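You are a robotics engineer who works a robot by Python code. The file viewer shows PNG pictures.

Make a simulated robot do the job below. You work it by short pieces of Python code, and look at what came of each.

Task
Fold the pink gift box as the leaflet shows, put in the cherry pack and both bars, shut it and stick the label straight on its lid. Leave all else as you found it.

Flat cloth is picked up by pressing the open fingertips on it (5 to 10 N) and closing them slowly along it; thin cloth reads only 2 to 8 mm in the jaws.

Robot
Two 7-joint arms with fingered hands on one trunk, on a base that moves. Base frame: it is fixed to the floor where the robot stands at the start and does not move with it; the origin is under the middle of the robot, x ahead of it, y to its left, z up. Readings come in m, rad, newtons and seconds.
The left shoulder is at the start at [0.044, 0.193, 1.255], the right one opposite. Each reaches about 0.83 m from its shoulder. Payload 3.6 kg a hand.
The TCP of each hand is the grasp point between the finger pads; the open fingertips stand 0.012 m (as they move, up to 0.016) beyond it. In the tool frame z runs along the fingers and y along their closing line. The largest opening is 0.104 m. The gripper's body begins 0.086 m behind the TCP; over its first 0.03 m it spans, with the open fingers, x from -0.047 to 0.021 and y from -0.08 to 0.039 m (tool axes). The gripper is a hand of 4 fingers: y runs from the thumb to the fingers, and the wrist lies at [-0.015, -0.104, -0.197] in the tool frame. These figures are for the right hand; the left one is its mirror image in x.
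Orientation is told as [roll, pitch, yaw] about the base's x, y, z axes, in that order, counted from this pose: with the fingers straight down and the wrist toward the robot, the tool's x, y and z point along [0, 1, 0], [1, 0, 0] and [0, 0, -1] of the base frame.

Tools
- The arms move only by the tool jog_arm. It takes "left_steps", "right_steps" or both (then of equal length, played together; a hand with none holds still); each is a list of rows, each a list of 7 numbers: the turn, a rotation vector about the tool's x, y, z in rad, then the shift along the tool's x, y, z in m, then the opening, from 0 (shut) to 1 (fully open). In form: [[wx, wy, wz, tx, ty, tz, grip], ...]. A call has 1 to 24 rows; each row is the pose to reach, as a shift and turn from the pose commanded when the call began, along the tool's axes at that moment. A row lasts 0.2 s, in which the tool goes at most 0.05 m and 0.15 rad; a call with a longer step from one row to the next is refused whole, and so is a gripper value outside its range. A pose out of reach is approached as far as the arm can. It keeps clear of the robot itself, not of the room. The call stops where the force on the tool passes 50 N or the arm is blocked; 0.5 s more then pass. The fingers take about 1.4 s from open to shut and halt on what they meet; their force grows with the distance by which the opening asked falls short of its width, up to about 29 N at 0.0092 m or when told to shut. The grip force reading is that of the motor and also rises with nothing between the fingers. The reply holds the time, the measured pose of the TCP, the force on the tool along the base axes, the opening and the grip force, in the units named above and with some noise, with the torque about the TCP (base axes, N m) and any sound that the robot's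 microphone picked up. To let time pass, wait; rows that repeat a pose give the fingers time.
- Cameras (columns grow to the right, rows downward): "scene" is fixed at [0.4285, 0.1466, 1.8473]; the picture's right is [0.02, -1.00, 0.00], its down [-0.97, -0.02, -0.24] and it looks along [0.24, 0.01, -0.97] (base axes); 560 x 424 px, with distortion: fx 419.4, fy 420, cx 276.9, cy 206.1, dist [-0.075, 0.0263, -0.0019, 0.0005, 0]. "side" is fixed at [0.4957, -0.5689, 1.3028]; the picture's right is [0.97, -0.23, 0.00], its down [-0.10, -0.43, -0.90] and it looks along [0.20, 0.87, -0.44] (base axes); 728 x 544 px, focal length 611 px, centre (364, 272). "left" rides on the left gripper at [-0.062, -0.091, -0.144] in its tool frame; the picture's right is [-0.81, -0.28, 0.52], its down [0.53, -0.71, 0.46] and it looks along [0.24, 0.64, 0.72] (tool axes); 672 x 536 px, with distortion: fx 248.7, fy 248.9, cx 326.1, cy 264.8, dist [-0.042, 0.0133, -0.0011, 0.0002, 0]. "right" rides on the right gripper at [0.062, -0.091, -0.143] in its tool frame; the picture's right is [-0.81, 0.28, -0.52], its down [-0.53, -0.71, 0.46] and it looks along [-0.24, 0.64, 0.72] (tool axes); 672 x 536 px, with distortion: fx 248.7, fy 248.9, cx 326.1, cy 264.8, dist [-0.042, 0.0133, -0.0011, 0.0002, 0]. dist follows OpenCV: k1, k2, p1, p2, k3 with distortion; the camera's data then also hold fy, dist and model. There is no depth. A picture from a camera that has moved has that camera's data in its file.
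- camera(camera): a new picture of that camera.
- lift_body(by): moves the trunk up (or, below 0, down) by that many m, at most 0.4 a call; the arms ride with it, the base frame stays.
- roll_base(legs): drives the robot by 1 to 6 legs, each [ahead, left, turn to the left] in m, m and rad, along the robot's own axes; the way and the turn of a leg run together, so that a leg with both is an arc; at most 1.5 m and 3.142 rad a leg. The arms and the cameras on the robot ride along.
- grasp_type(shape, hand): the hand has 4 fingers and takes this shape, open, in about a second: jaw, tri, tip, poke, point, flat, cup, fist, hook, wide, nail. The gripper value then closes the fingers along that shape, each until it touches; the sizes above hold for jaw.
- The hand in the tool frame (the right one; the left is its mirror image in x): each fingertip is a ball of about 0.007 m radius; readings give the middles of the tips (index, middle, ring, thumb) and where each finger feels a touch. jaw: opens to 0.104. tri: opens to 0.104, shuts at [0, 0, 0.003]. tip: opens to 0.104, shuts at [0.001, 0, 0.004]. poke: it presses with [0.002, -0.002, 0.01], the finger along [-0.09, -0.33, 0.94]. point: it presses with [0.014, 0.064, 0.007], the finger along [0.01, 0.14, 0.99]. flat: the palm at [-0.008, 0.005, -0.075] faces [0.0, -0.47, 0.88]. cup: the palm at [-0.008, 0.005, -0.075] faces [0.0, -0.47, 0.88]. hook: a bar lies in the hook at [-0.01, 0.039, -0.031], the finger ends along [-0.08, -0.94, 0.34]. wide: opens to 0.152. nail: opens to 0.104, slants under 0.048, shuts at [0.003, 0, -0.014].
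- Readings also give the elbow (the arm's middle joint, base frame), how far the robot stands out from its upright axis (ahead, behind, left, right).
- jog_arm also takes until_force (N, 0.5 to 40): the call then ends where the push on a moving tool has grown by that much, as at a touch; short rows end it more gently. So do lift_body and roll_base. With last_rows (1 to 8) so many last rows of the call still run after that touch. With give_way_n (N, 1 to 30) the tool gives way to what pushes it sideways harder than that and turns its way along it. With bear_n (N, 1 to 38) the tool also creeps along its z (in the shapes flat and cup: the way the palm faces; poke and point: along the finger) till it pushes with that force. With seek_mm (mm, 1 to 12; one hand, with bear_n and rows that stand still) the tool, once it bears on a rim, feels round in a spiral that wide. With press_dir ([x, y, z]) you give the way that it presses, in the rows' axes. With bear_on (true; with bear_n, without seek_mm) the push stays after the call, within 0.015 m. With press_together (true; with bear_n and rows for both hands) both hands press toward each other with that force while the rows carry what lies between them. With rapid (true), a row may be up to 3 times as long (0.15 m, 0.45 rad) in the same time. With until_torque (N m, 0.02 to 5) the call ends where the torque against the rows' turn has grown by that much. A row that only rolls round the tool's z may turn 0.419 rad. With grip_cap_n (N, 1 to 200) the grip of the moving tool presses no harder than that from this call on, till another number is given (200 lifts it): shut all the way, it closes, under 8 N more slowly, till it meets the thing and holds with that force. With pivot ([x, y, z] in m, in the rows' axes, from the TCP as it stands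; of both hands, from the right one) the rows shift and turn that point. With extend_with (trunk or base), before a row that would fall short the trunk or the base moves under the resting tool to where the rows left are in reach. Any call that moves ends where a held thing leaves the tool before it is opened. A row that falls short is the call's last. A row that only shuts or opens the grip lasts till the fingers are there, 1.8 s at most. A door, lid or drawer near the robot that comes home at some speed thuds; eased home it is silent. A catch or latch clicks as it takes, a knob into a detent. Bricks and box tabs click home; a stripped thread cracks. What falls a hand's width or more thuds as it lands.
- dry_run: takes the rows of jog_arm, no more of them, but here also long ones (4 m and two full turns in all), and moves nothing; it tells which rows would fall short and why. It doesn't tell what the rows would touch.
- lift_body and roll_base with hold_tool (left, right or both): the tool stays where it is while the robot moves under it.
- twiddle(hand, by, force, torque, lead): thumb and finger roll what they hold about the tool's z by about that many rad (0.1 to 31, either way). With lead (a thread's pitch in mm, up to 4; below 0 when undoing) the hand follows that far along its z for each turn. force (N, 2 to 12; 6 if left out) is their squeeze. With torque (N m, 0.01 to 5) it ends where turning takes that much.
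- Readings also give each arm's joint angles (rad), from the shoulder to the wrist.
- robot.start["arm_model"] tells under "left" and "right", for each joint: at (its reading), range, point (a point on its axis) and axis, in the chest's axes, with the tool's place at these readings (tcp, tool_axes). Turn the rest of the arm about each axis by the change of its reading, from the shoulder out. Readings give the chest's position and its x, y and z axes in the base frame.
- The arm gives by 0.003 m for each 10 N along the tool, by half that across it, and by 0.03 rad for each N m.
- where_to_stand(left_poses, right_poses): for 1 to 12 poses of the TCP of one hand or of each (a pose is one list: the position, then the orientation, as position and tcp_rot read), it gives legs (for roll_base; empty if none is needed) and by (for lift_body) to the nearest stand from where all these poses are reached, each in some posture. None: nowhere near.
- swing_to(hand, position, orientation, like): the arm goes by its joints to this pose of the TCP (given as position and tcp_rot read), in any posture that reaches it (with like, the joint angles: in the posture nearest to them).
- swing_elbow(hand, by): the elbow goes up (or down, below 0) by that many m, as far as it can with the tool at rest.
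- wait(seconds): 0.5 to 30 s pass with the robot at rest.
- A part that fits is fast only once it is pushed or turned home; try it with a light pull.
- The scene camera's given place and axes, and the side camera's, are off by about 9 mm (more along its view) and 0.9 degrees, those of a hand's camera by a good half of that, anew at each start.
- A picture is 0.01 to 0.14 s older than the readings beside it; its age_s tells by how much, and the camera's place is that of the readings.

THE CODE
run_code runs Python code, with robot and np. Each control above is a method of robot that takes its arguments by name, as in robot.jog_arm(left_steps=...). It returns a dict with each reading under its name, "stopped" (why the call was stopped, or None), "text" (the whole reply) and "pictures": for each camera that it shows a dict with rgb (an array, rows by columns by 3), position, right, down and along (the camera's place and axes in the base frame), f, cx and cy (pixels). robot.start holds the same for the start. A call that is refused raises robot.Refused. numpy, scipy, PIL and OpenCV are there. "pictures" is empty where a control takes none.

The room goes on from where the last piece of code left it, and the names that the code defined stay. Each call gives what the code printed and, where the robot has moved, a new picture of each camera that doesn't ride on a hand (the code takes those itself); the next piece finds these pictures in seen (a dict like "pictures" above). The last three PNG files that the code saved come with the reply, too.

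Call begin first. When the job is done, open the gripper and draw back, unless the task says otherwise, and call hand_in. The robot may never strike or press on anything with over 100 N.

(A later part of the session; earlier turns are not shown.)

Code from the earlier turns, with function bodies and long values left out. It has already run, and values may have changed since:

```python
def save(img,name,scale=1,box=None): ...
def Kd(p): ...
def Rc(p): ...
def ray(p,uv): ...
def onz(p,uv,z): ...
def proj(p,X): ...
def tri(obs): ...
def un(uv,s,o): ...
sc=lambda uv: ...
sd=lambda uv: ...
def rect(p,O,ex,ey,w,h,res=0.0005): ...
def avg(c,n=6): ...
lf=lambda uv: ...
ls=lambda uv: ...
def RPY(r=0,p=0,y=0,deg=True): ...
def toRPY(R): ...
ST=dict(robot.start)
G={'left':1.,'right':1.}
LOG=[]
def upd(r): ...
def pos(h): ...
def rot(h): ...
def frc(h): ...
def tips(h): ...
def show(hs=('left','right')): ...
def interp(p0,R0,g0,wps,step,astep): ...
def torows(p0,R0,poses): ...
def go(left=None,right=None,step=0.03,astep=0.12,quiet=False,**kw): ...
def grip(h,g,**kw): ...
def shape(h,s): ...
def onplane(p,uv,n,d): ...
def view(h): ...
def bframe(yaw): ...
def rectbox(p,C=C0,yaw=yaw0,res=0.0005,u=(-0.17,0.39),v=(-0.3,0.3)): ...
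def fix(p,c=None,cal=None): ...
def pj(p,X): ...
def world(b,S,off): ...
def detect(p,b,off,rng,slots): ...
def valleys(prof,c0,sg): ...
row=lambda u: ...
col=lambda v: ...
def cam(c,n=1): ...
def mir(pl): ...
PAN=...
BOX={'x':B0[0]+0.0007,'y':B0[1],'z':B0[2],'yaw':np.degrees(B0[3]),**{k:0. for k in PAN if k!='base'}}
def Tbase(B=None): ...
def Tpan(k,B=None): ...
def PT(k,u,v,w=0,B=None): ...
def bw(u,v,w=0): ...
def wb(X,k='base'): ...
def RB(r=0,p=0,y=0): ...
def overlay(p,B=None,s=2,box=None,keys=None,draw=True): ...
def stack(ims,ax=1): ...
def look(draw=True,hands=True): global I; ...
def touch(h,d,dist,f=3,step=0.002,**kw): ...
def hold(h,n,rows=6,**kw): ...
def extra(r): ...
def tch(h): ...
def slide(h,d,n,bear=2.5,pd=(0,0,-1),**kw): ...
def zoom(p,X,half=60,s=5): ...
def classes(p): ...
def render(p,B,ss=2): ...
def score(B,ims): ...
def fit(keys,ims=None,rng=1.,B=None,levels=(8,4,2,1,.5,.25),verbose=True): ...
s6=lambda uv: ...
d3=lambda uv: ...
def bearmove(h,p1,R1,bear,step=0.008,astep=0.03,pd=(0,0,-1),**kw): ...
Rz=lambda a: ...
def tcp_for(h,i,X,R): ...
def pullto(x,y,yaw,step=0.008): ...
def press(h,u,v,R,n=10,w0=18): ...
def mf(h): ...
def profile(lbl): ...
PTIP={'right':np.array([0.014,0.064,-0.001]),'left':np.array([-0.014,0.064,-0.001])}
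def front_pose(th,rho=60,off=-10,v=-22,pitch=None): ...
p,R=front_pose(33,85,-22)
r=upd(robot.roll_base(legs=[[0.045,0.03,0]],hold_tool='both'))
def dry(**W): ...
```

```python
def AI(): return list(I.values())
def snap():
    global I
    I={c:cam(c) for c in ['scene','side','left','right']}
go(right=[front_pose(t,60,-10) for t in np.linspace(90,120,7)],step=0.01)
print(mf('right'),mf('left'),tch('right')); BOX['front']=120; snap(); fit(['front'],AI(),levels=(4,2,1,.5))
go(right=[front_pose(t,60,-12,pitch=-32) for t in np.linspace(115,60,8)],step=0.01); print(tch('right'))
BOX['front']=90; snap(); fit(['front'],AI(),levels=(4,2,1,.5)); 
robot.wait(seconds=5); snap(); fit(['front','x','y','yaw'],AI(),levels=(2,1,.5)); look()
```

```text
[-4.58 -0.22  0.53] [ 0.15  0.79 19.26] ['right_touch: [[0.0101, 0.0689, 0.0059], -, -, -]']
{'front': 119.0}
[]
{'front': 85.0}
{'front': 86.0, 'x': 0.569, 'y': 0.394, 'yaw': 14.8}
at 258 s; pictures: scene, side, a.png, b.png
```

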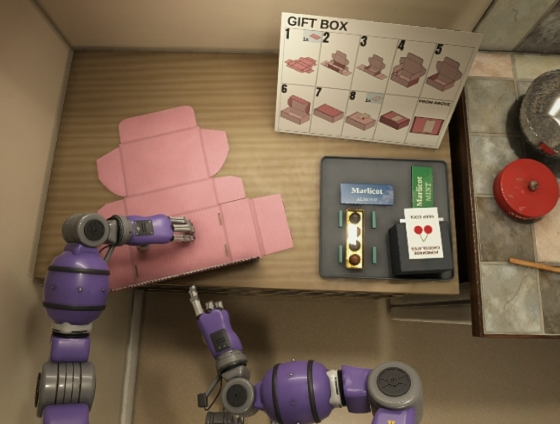

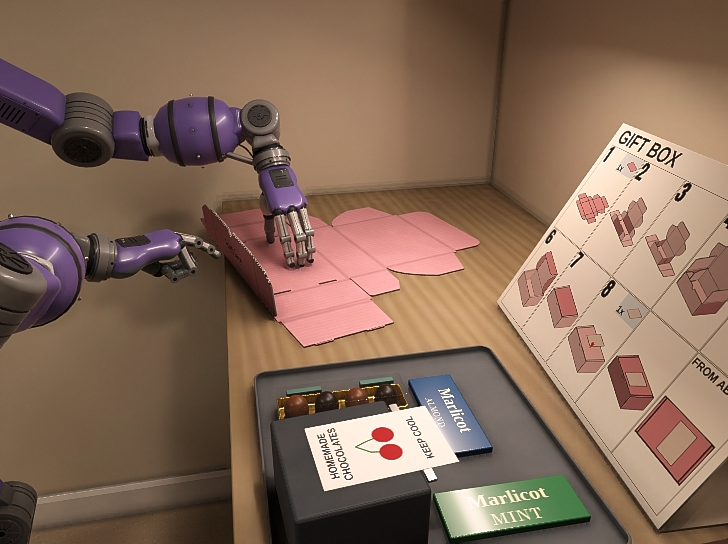

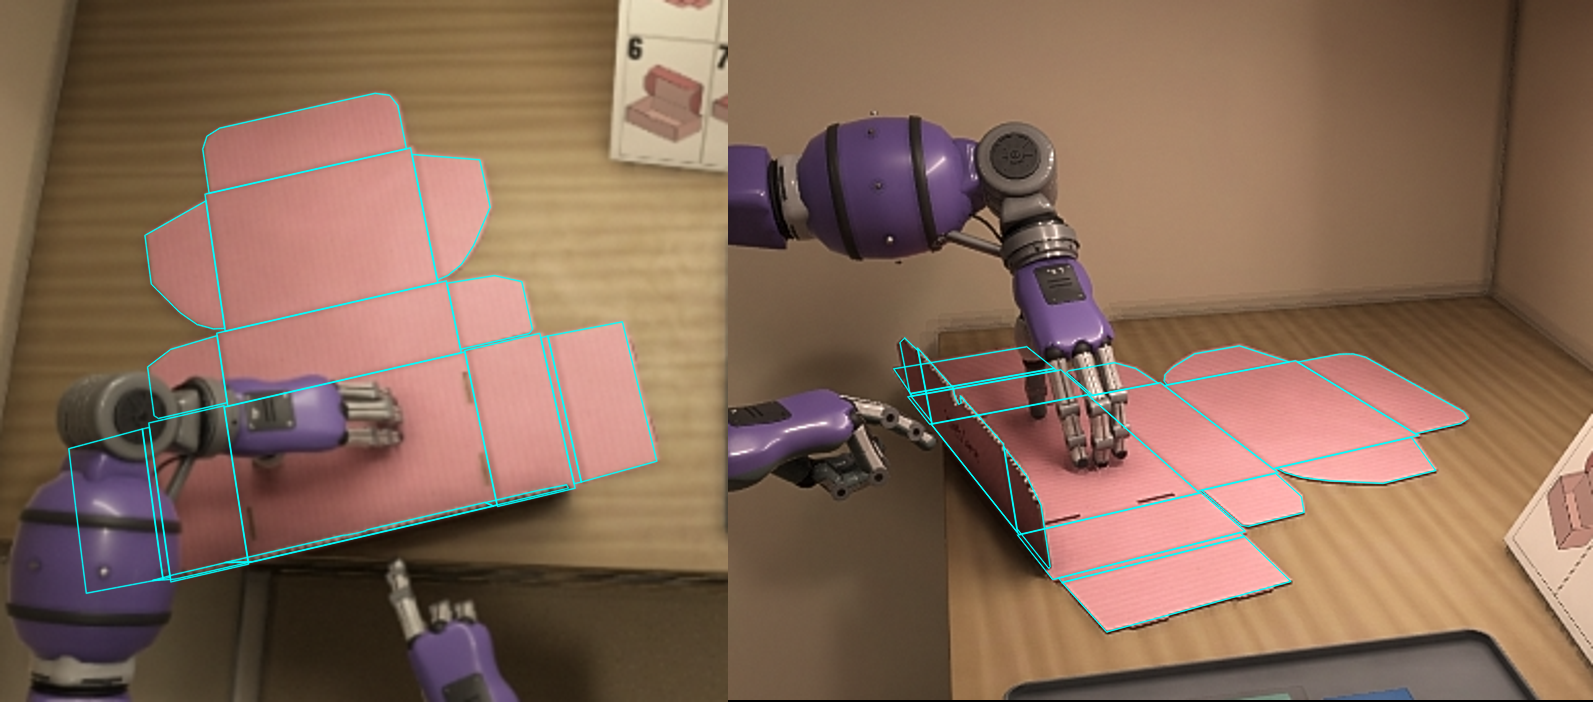

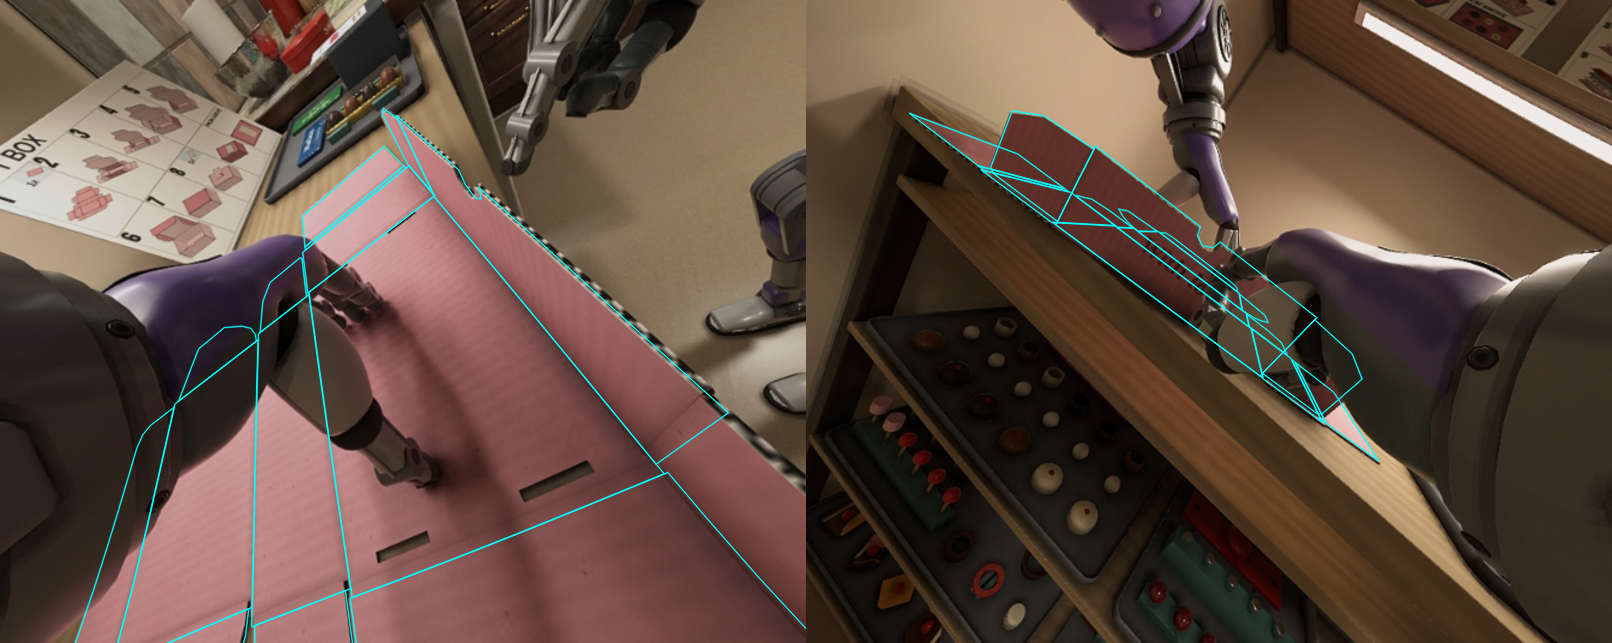

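```python
go(right=[front_pose(t,60,-10,pitch=-30) for t in np.linspace(70,123.5,9)],step=0.01)
go(right=[front_pose(t,60,-12,pitch=-32) for t in np.linspace(115,60,8)],step=0.012)
BOX['front']=88; snap(); fit(['front'],AI(),levels=(2,1,.5))
go(right=[(pos('right')+[-0.03,-0.03,0.06],None),([0.42,0.02,1.06],RPY(0,-15,10))],step=0.04)
go(left=[(pos('left')+[0,0,0.10],None)],step=0.02); grip('left',0.35)
go(left=[(bw(-75,-5,105),RB(0,0,0))],step=0.03); show()
go(left=[(bw(-75.5,-5,32),RB(0,0,0))],step=0.015); show('left'); print(wb(tips('left')))
look()
```

```text
{'front': 89.0}
  > ['right hand out of reach, approached as far as the arm can: row 6 (row 6: joint 4 at its end (1 is at the shoulder); short by 0.013 m and 0.017 rad)']
left p [0.4976 0.3691 0.9693] rpy [ 0.  -0.2 15.2] F [ 0.3  0.7 -0.9] w 0.0364 gf 0.1 elb [0.2013, 0.493, 0.9939]
right p [0.4065 0.161  0.992 ] rpy [  0.7 -24.1  17.8] F [ 0.7 -0.5  0.1] w 0.0 gf 0.0 elb [0.2434, -0.2017, 1.1596]
left p [0.4969 0.3711 0.8966] rpy [ 0.2  0.  14.4] F [-0.2  0.   0.1] w 0.0364 gf 0.0 elb [0.1621, 0.4956, 0.9765]
[[ -50.3846   -9.4122   28.3234]
 [ -50.1949    7.086    28.6729]
 [ -48.8091   22.8708   31.3203]
 [-100.9572   -4.2442   30.6381]]
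at 275 s; pictures: scene, side, a.png, b.png
```

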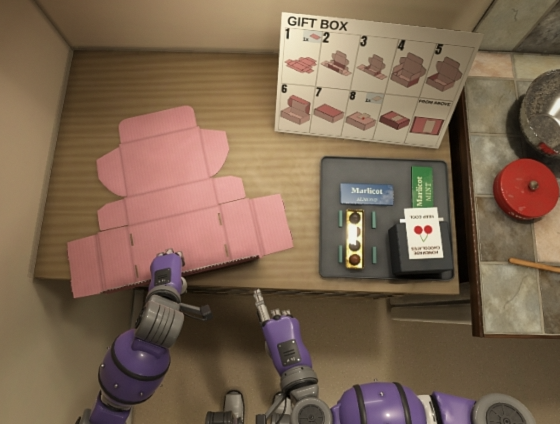

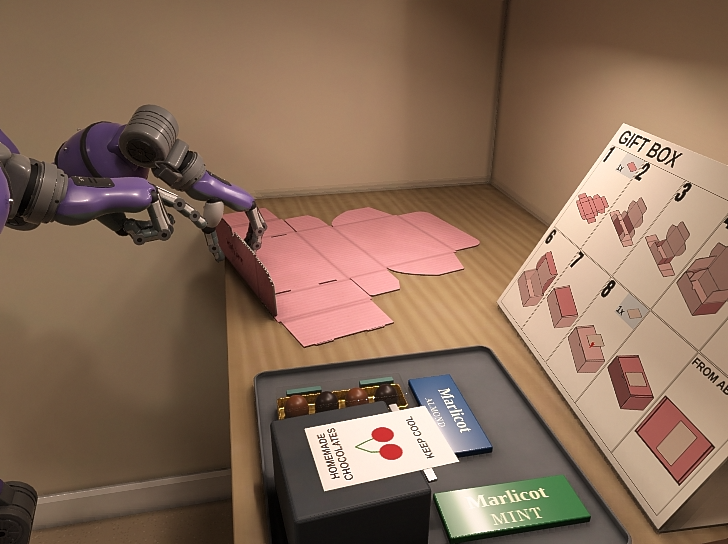

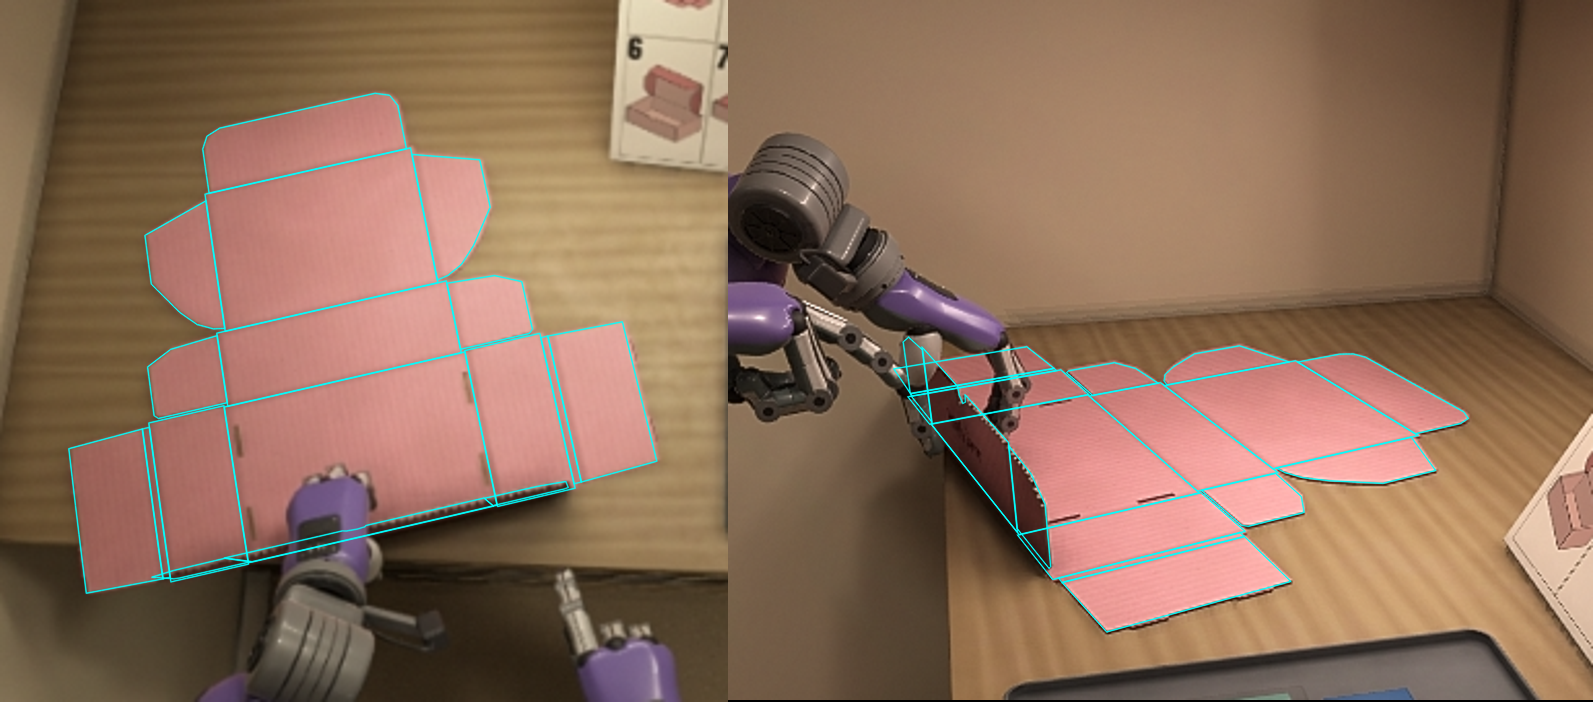

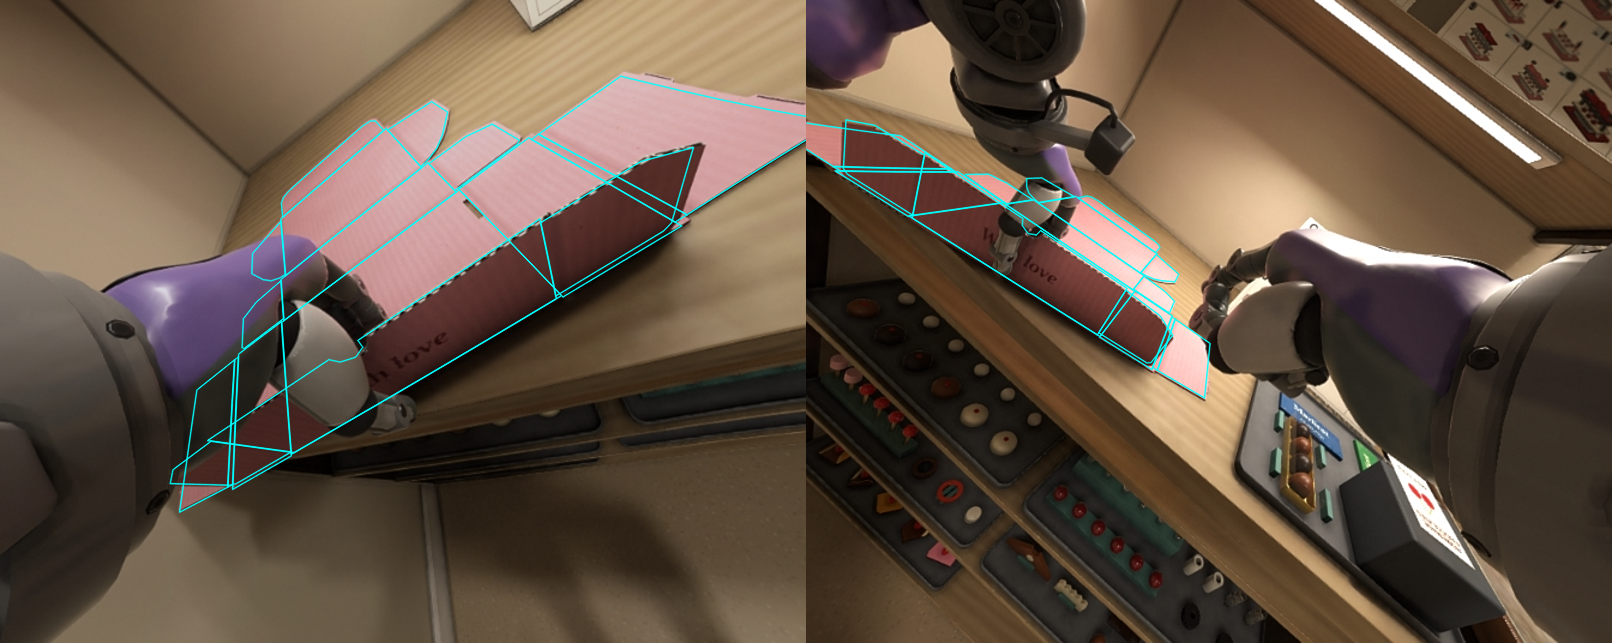

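```python
def go(left=None,right=None,step=0.03,astep=0.12,quiet=False,**kw):
    W={h:w for h,w in(('left',left),('right',right)) if w is not None}
    T={h:interp(pos(h),rot(h),G[h],w,step,astep) for h,w in W.items()}
    n=max(len(t) for t in T.values())
    for h in T: T[h]+= [T[h][-1]]*(n-len(T[h]))
    i=0; base={h:(pos(h),rot(h)) for h in T}
    while i<n:
        a={h+'_steps':torows(*base[h],T[h][i:i+24]) for h in T}
        r=upd(robot.jog_arm(**a,**kw)); LOG.append(r['text'])
        j=min(n,i+24)-1
        for h in T: G[h]=T[h][j][2]; base[h]=T[h][j][:2]
        e=extra(r); r['short']=any('out of reach' in l or 'short by' in l for l in e)
        if e and (not quiet or r['short']): print('  >',e)
        if r['stopped'] or r['short']: break
        i+=24
    if ST['robot x, y, heading'][1]+ST['stands out'][2]>0.70: print('!! left side near wall',ST['stands out'],ST['left_elbow'])
    return r
def must(r):
    if r['stopped'] or r.get('short'): raise RuntimeError('move did not finish: '+str(r['stopped']))
    return r
must(go(right=[([0.47,0.10,1.03],RPY(0,0,10)),([0.48,-0.03,1.06],RPY(0,0,0))],step=0.04))
snap(); fit(['x','y','yaw','front'],AI(),levels=(2,1,.5,.25))
grip('left',0,grip_cap_n=15); show('left'); print(wb(tips('left')),tch('left'))
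def outline(B): return np.array([PT(k,u,v,0,B) for k in PAN for u,v in PAN[k][3]])
def clear(B):
    X=outline(B); 
    d=lambda lo,hi:np.min(np.linalg.norm(np.maximum(np.maximum(np.array(lo)-X[:,:2],X[:,:2]-hi),0),axis=1))
    return dict(wall=round(0.735-X[:,1].max(),3),back=round(1.095-X[:,0].max(),3),tray=round(d([.5,-.3],[.81,.055]),3),leaf=round(d([.86,-.3],[1.1,.17]),3),xmin=round(X[:,0].min(),3))
path=[(0.569,0.394,14.8),(0.585,0.41,0),(0.60,0.425,-20),(0.61,0.445,-40),(0.615,0.46,-60),(0.615,0.46,-75),(0.615,0.455,-88)]
for x,y,a in path: print(a,clear(dict(BOX,x=x,y=y,yaw=a)))
```

```text
{'x': 0.5695, 'y': 0.392, 'yaw': 14.8, 'front': 87.5}
left p [0.4966 0.3702 0.8954] rpy [ 0.2  0.  14.3] F [0.1 0.  0.7] w 0.0 gf 14.9 elb [0.1643, 0.4934, 0.9773]
[[-71.1956  -8.9463  27.8207]
 [-70.6581   9.5481  28.5762]
 [-71.0488  24.2438  31.1203]
 [-83.5492  -2.6551  28.1393]] ['left_touch: [[-0.006, -0.0001, 0.0039], [0.0118, 0.0002, 0.0043], [0.027, -0.0012, 0.0004], [-0.0001, -0.003, 0.0023]]']
14.8 {'wall': np.float64(0.065), 'back': np.float64(0.159), 'tray': np.float64(0.063), 'leaf': np.float64(0.123), 'xmin': np.float64(0.435)}
0 {'wall': np.float64(0.058), 'back': np.float64(0.151), 'tray': np.float64(0.088), 'leaf': np.float64(0.072), 'xmin': np.float64(0.509)}
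-20 {'wall': np.float64(0.035), 'back': np.float64(0.131), 'tray': np.float64(0.095), 'leaf': np.float64(0.045), 'xmin': np.float64(0.444)}
-40 {'wall': np.float64(0.041), 'back': np.float64(0.154), 'tray': np.float64(0.092), 'leaf': np.float64(0.027), 'xmin': np.float64(0.386)}
-60 {'wall': np.float64(0.082), 'back': np.float64(0.203), 'tray': np.float64(0.052), 'leaf': np.float64(0.019), 'xmin': np.float64(0.349)}
-75 {'wall': np.float64(0.14), 'back': np.float64(0.204), 'tray': np.float64(0.038), 'leaf': np.float64(0.06), 'xmin': np.float64(0.339)}
-88 {'wall': np.float64(0.198), 'back': np.float64(0.21), 'tray': np.float64(0.039), 'leaf': np.float64(0.073), 'xmin': np.float64(0.345)}
at 279 s; pictures: scene, side
```

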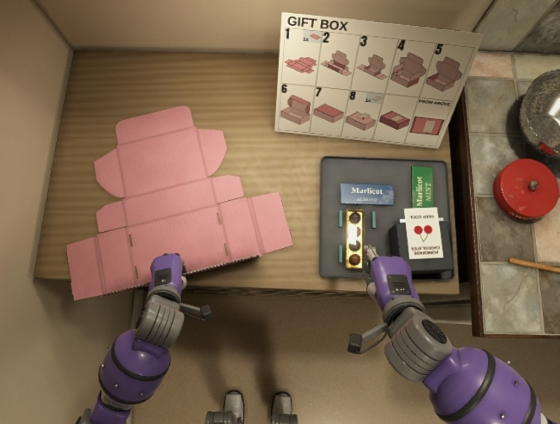

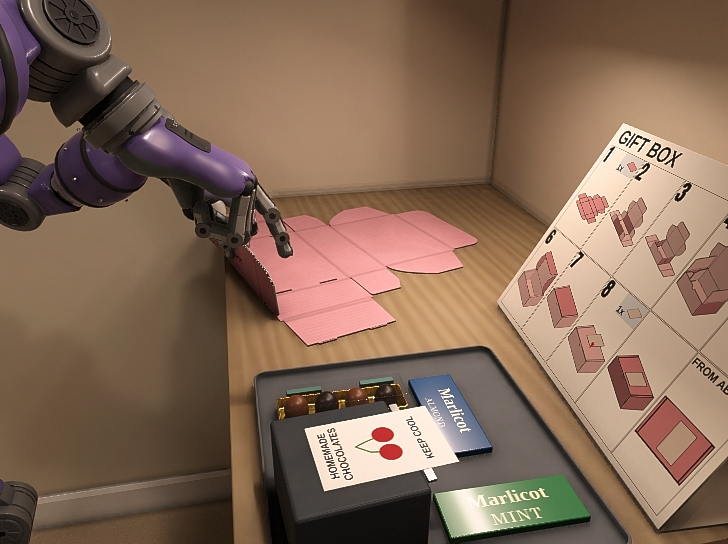

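```python
def Th(h):
    T=np.eye(4); T[:3,:3]=rot(h); T[:3,3]=pos(h); return T
def carry(h,pts,step=0.012,astep=0.05,dz=0):
    rel=np.linalg.inv(Tbase())@Th(h); W=[]
    for x,y,a in pts:
        T=Tbase(dict(BOX,x=x,y=y,yaw=a))@rel; W.append((T[:3,3]+[0,0,dz],T[:3,:3]))
    r=go(**{h:W},step=step,astep=astep)
    T=Th(h)@np.linalg.inv(rel); BOX.update(x=T[0,3],y=T[1,3],yaw=np.degrees(np.arctan2(T[1,0],T[0,0])))
    print('expected',round(BOX['x'],4),round(BOX['y'],4),round(BOX['yaw'],1)); snap(); fit(['x','y','yaw'],AI(),levels=(4,2,1,.5)); return r
snap(); fit(['x','y','yaw'],AI(),levels=(2,1,.5))
carry('left',path[1:3]); show('left')
r=upd(robot.roll_base(legs=[[0.07,0,0]],hold_tool='left')); print(r['stopped'],extra(r),ST['robot x, y, heading']); show()
carry('left',[(0.605,0.447,-40)]); show('left'); print(ST['stands out']); look()
```

```text
{'x': 0.5695, 'y': 0.3935, 'yaw': 16.0}
expected 0.599 0.4235 -19.8
{'x': 0.595, 'y': 0.425, 'yaw': -18.2}
left p [0.5262 0.4473 0.8949] rpy [  0.1  -0.2 -21.4] F [-0.2 -0.2  1.4] w 0.0 gf 14.9 elb [0.1679, 0.589, 1.0233]
None [] [0.0766, 0.22, 0.002]
left p [0.5272 0.4489 0.8957] rpy [  0.1  -0.2 -21.4] F [0.2 0.8 0.5] w 0.0 gf 14.8 elb [0.1816, 0.6139, 1.0248]
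right p [ 0.5518 -0.0299  1.0584] rpy [0.1 0.  0.1] F [ 0.6 -0.3 -0.7] w 0.0 gf 0.1 elb [0.2495, -0.2583, 1.2484]
!! left side near wall [0.548, 0.26, 0.493, 0.544] [0.2037, 0.6373, 1.0546]
expected 0.606 0.4468 -39.8
{'x': 0.6085, 'y': 0.4503, 'yaw': -37.8}
left p [0.5516 0.494  0.8968] rpy [  0.2  -0.2 -43. ] F [0.3 0.2 0.6] w 0.0 gf 15.0 elb [0.2037, 0.6373, 1.0546]
[0.548, 0.26, 0.493, 0.544]
at 287 s; pictures: scene, side, a.png, b.png
```

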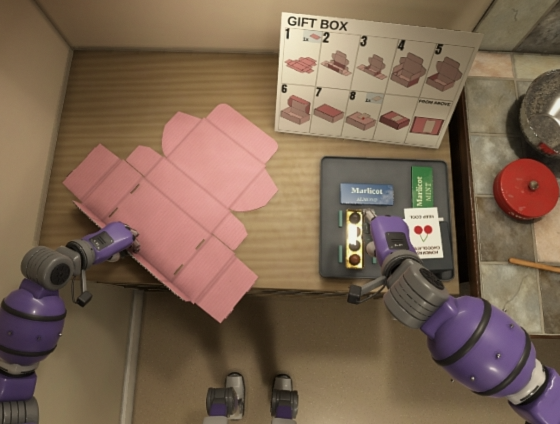

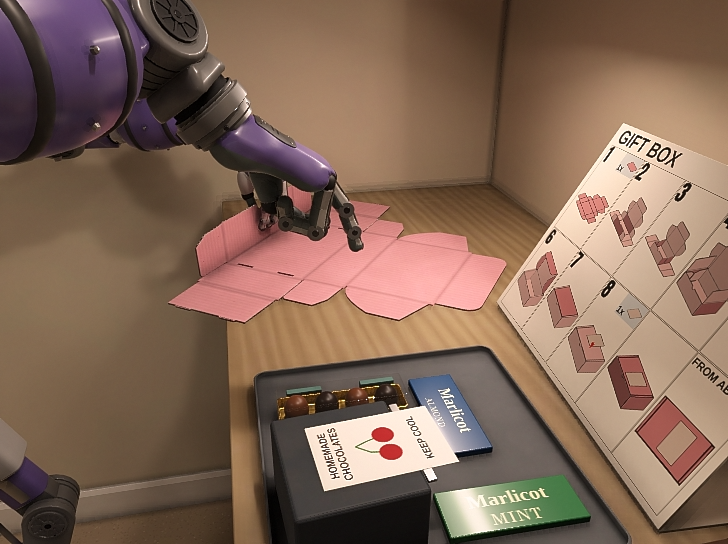

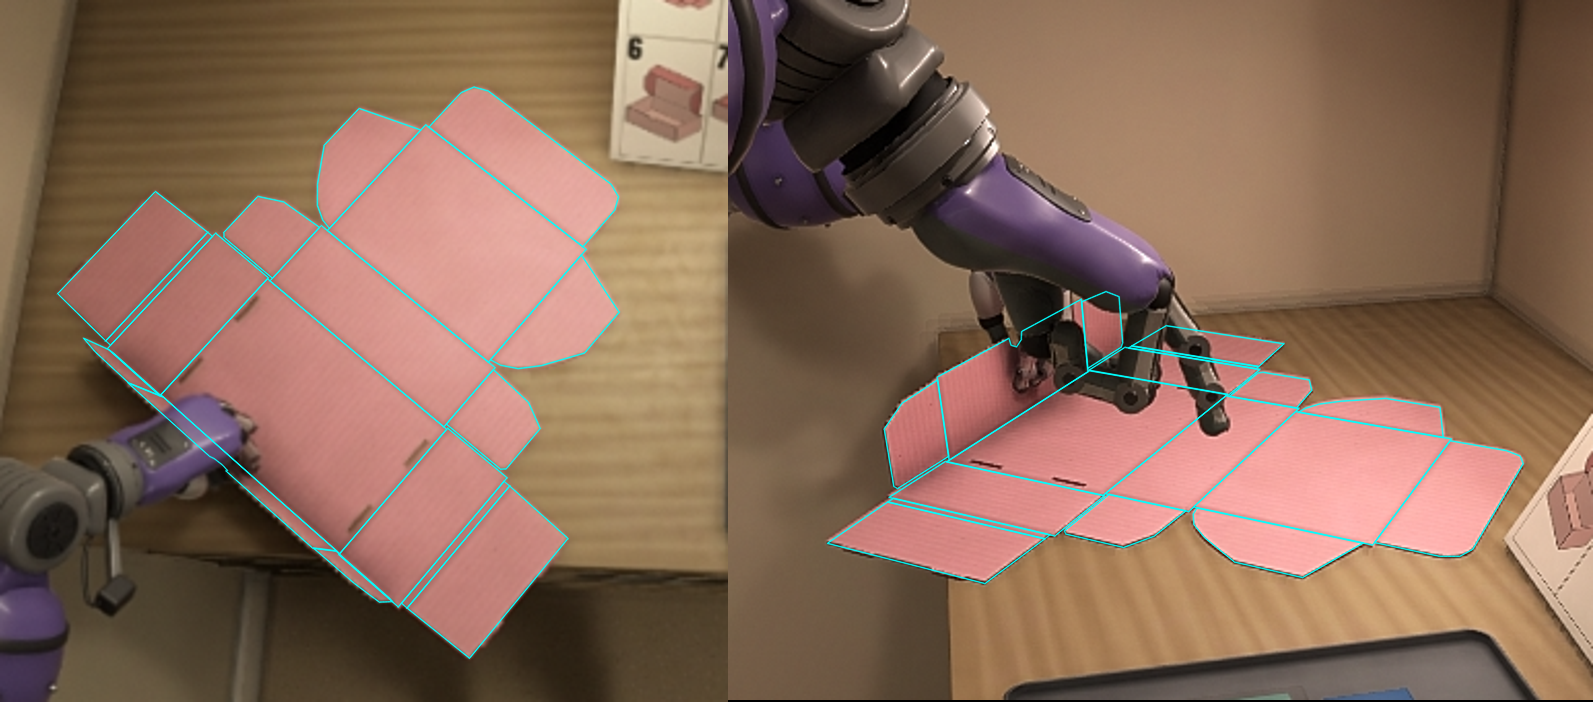

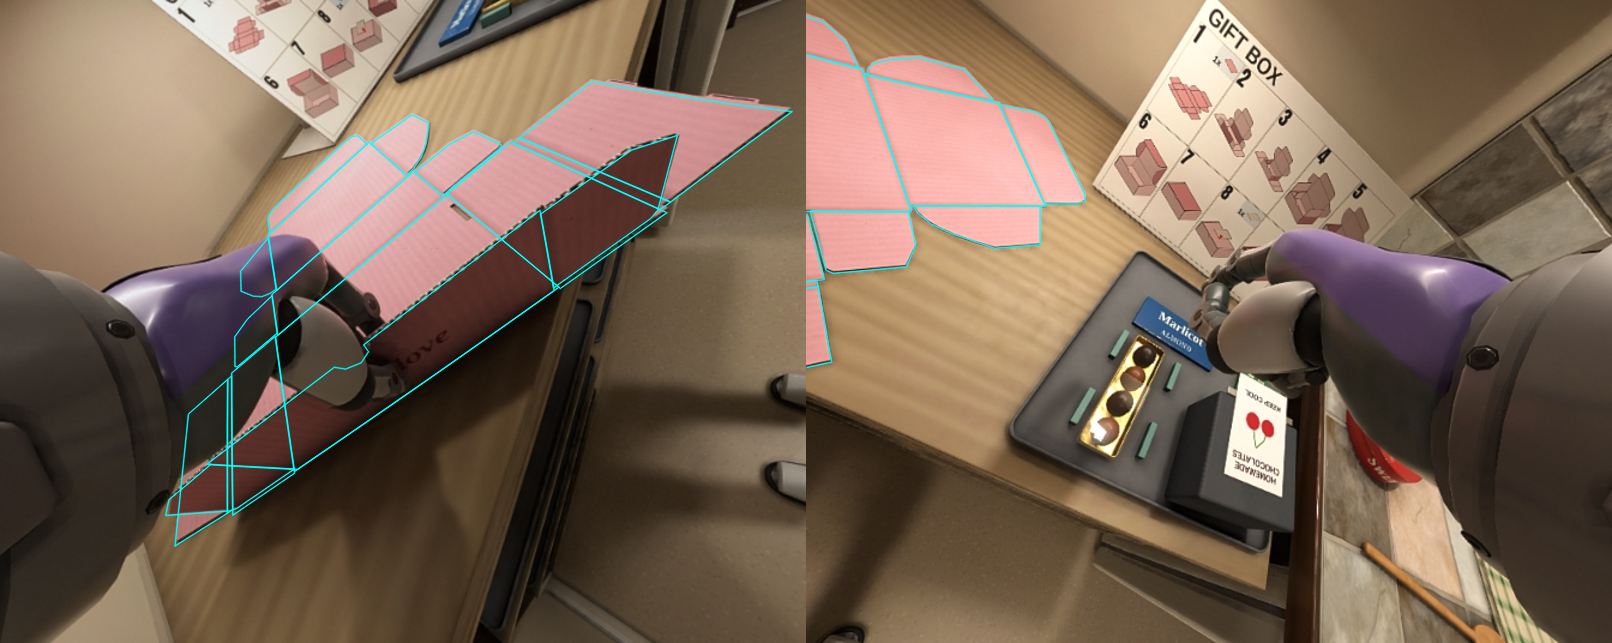

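```python
def elbow(h,by):
    r=upd(robot.swing_elbow(hand=h,by=by)); print('elbow',h,ST[h+'_elbow'],extra(r),'left edge',round(ST['robot x, y, heading'][1]+ST['stands out'][2],3))
def ledge(): return round(ST['robot x, y, heading'][1]+ST['stands out'][2],3)
elbow('left',-0.06)
for q in [(0.607,0.455,-55),(0.608,0.455,-70),(0.610,0.448,-86)]:
    if ledge()>0.70: elbow('left',-0.04)
    carry('left',[q]); show('left'); print(ledge(),clear(BOX))
look()
```

```text
elbow left [0.211, 0.5678, 1.0013] [] left edge 0.657
expected 0.6064 0.4545 -55.4
{'x': 0.6044, 'y': 0.454, 'yaw': -56.0}
left p [0.5655 0.5133 0.8956] rpy [  0.2  -0.3 -60.8] F [0.8 0.6 0.5] w 0.0 gf 15.2 elb [0.2465, 0.5809, 1.0207]
0.692 {'wall': np.float64(0.075), 'back': np.float64(0.204), 'tray': np.float64(0.054), 'leaf': np.float64(0.031), 'xmin': np.float64(0.345)}
!! left side near wall [0.561, 0.26, 0.486, 0.543] [0.2894, 0.5793, 1.0494]
expected 0.6086 0.455 -69.7
{'x': 0.6086, 'y': 0.4555, 'yaw': -69.5}
left p [0.5849 0.5218 0.8956] rpy [  0.   -0.3 -74.5] F [-0.2 -0.2  0.3] w 0.0 gf 14.6 elb [0.2894, 0.5793, 1.0494]
0.706 {'wall': np.float64(0.122), 'back': np.float64(0.212), 'tray': np.float64(0.036), 'leaf': np.float64(0.039), 'xmin': np.float64(0.334)}
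elbow left [0.3, 0.5425, 1.035] ['left hand out of reach, approached as far as the arm can: row 1'] left edge 0.698
expected 0.6099 0.449 -86.0
{'x': 0.6074, 'y': 0.4475, 'yaw': -87.5}
left p [0.606  0.5188 0.8954] rpy [  0.   -0.2 -91. ] F [0.1 0.8 0.6] w 0.0 gf 15.2 elb [0.3449, 0.5378, 1.0774]
0.694 {'wall': np.float64(0.204), 'back': np.float64(0.218), 'tray': np.float64(0.031), 'leaf': np.float64(0.076), 'xmin': np.float64(0.337)}
at 294 s; pictures: scene, side, a.png, b.png
```

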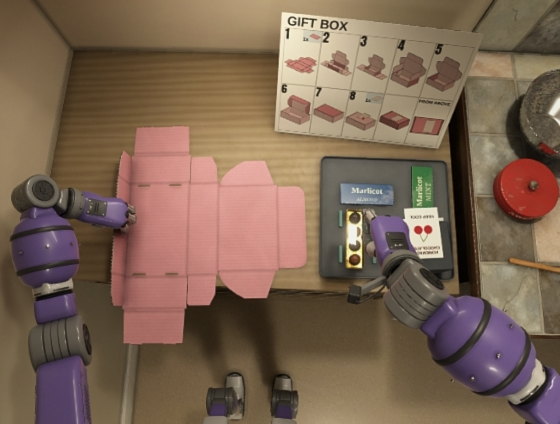

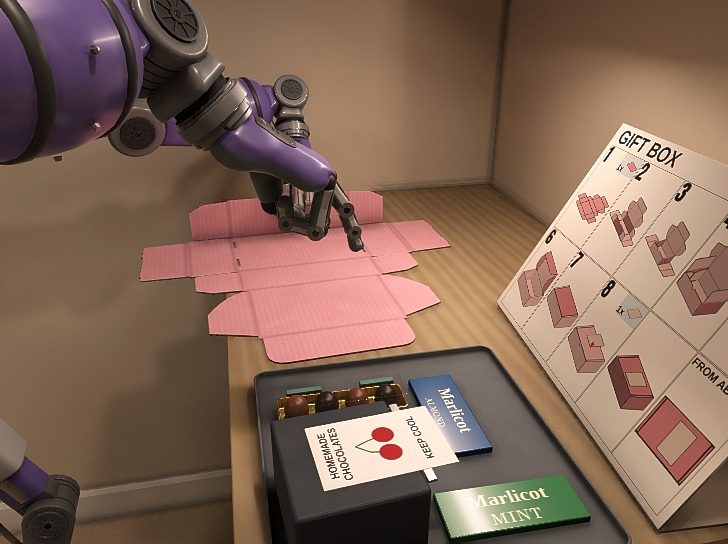

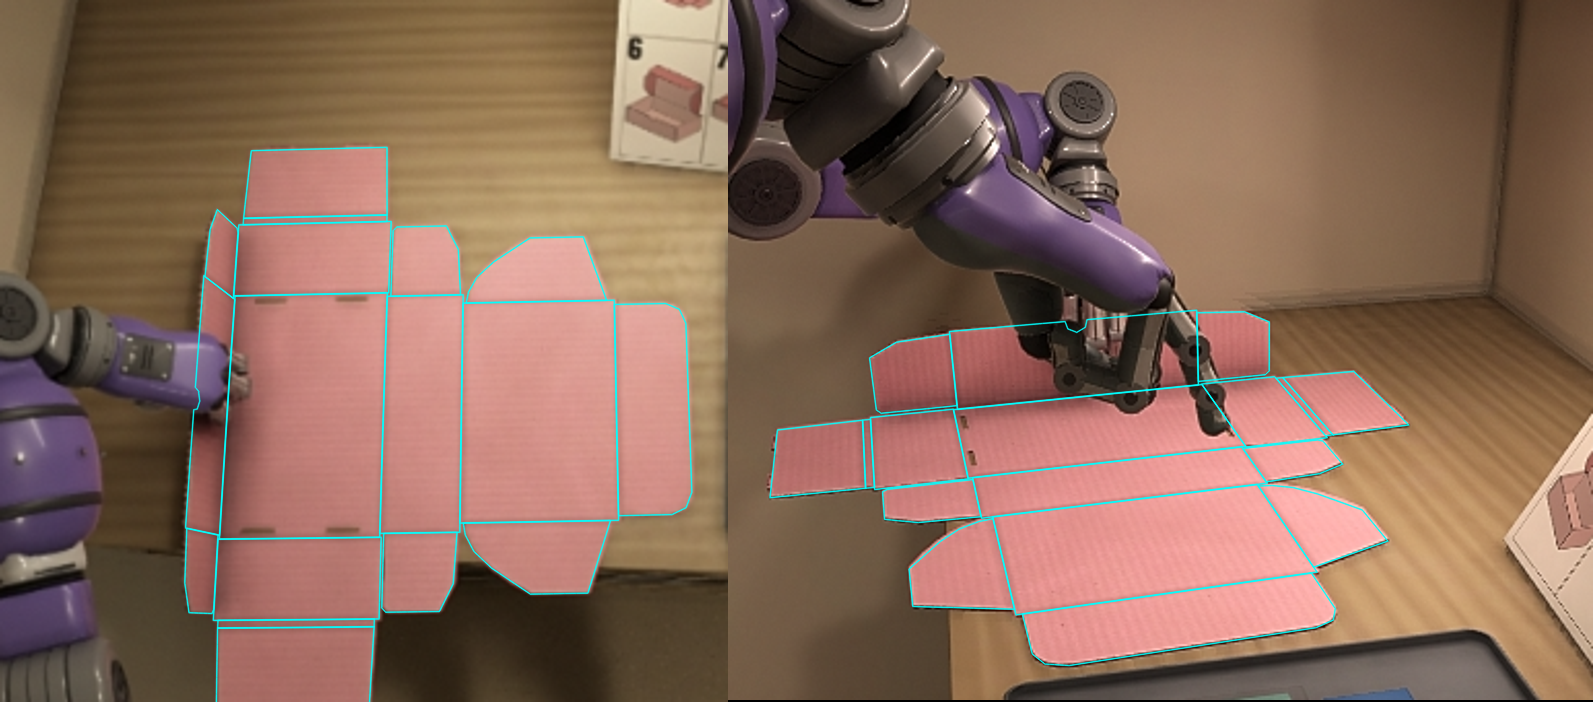

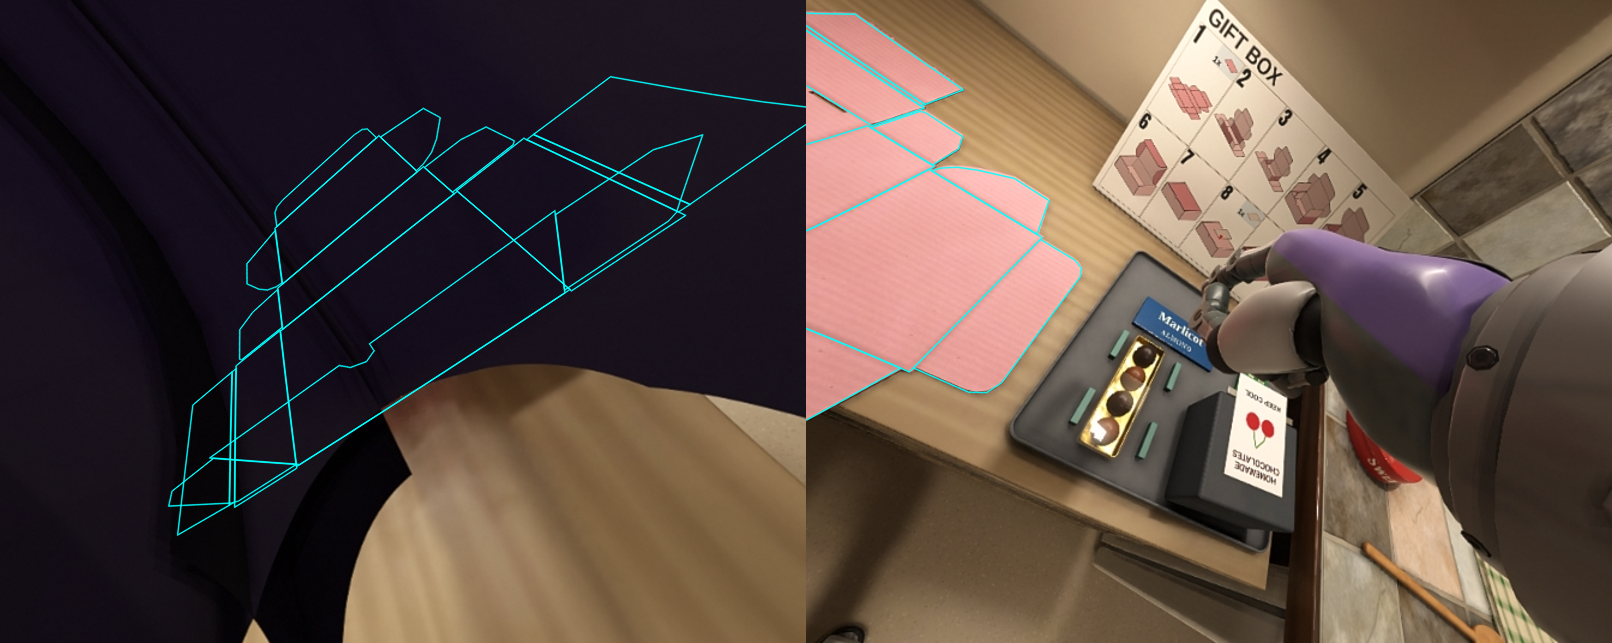

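```python
grip('left',0.3,grip_cap_n=200)
must(go(left=[(pos('left')+[0,0,0.085],None),(bw(15,0,110),RB(0,0,60))],step=0.03)); grip('left',1); show('left')
must(go(right=[([0.45,0.0,1.02],RPY(0,0,15))]))
r=upd(robot.roll_base(legs=[[-0.06,0,0]],hold_tool='left')); print(r['stopped'],extra(r),ST['robot x, y, heading'])
snap(); fit(['x','y','yaw','front'],AI(),levels=(2,1,.5))
must(go(left=[(bw(15,0,30),RB(0,-1.2,60))],step=0.03)); press('left',15,0,RB(0,-1.2,60),20,14)
def arc(th,rho,v,off):
    return PT('back',74+rho,v,off,dict(BOX,back=th))
def ptpose(h,X,R): return (np.array(X)-R@PTIP[h],R)
Rr=RB(0,-60,105)
dry(right=[ptpose('right',arc(0,163,-200,-14),Rr),ptpose('right',arc(0,163,-152,-14),Rr),ptpose('right',arc(20,163,-100,-11),Rr),ptpose('right',arc(50,163,-90,-11),RB(0,-50,110)),ptpose('right',arc(95,160,-80,-11),RB(0,-45,115))])
```

```text
left p [0.6085 0.435  0.9756] rpy [ -0.2   0.1 -27.5] F [ 0.3 -0.2  0.1] w 0.0983 gf 0.2 elb [0.2805, 0.5498, 1.0249]
None [] [0.0144, 0.2176, -0.002]
{'x': 0.6069, 'y': 0.4465, 'yaw': -87.3, 'front': 87.0}
  > []
left holds [13.8  1.2  7.5] [-5.7  0.6 19.4] ['left_touch: [-, [0.009, 0.061, 0.0114], -, [-0.0033, -0.0659, 0.0079]]']
right hand would fall short: row 1 (row 1: joint 4 at its end (1 is at the shoulder); short by 0.277 m and 1.012 rad; another posture of the arm reaches the last pose; with extend_with the robot looks for a place from which the rows are in reach)
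right fingertips at the last pose, as now bent (base frame): [[0.531, 0.372, 1.021], [0.463, 0.31, 1.012], [0.465, 0.294, 1.015], [0.493, 0.356, 1.017]]
at 314 s; pictures: scene, side
```

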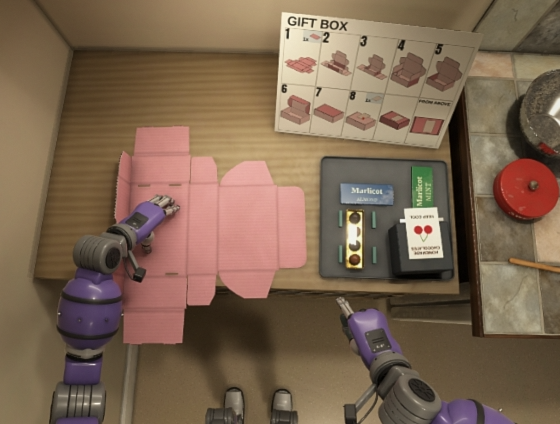

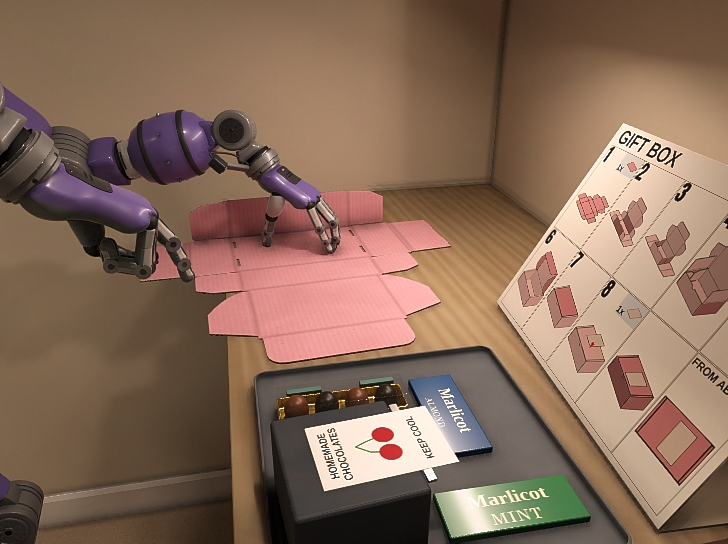

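```python
def wrist(h,p,R): return np.array(p)+R@np.array([-0.015 if h=='right' else 0.015,-0.104,-0.197])
def shoulder(h): return np.array(ST['chest position'])+np.array(ST['chest axes']).T@np.array([0.02,0.1926 if h=='left' else -0.1926,0])
def reach(h,W): print('wrist dist',[round(float(np.linalg.norm(wrist(h,w[0],w[1])-shoulder(h))),3) for w in W])
W=[ptpose('right',[0.43,0.17,0.93],RPY(0,-15,18)),ptpose('right',[0.41,0.19,0.85],RPY(0,-40,18)),ptpose('right',arc(0,163,-200,-14),Rr),ptpose('right',arc(0,163,-152,-14),Rr),ptpose('right',arc(20,163,-100,-11),Rr),ptpose('right',arc(50,163,-90,-11),RB(0,-50,110)),ptpose('right',arc(95,160,-80,-11),RB(0,-35,115))]
reach('right',W); dry(right=W)
```

```text
wrist dist [0.259, 0.387, 0.476, 0.492, 0.462, 0.382, 0.376]
right hand would fall short: row 1, 2 (row 1: joint 4 at its end (1 is at the shoulder); short by 0.16 m and 0.244 rad; another posture of the arm reaches the last pose; with extend_with the robot looks for a place from which the rows are in reach)
right fingertips at the last pose, as now bent (base frame): [[0.531, 0.372, 1.021], [0.462, 0.309, 1.027], [0.465, 0.294, 1.031], [0.492, 0.356, 1.024]]
at 316 s; pictures: scene, side
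```

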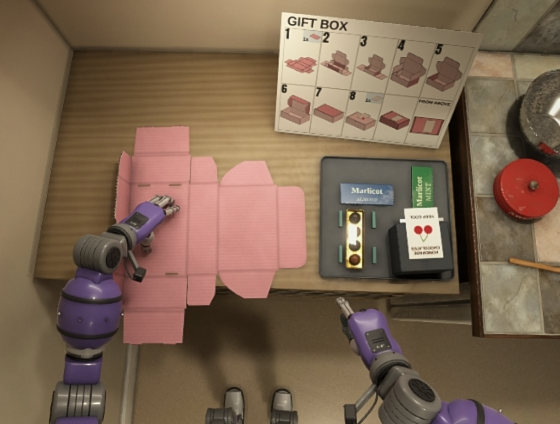

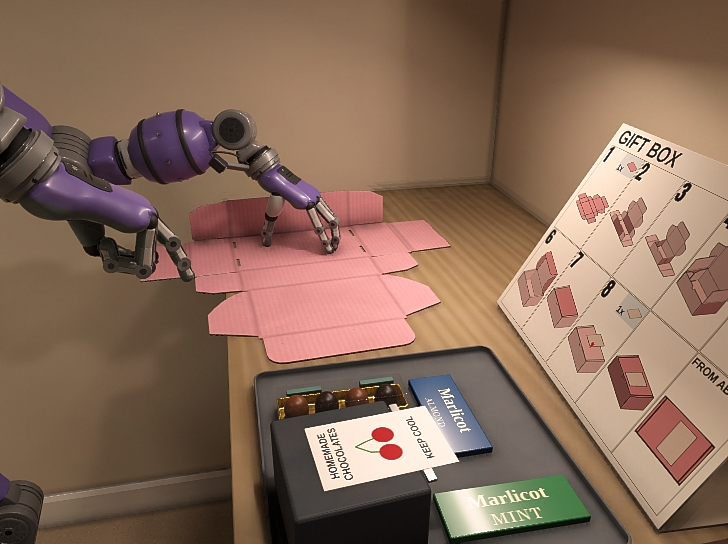

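```python
W=[ptpose('right',[0.44,0.03,0.92],RPY(0,0,15)),ptpose('right',[0.43,0.10,0.85],RPY(0,-20,18)),ptpose('right',[0.41,0.19,0.84],RPY(0,-42,18)),ptpose('right',arc(0,163,-200,-14),Rr)]
reach('right',W); dry(right=W)
must(go(right=W,step=0.03)); show('right'); print(wb(tips('right')[0]))
look()
```

```text
wrist dist [0.276, 0.326, 0.404, 0.476]
every row is in reach
right fingertips at the last pose, as now bent (base frame): [[0.419, 0.199, 0.848], [0.346, 0.151, 0.817], [0.344, 0.135, 0.818], [0.38, 0.19, 0.834]]
right p [0.3926 0.177  0.7958] rpy [ -0.2 -60.   18.2] F [ 0.7 -0.2  0.1] w 0.0 gf 0.0 elb [0.1587, -0.1198, 0.9958]
[ 238.6624 -199.8033  -13.7419]
at 321 s; pictures: scene, side, a.png, b.png
```

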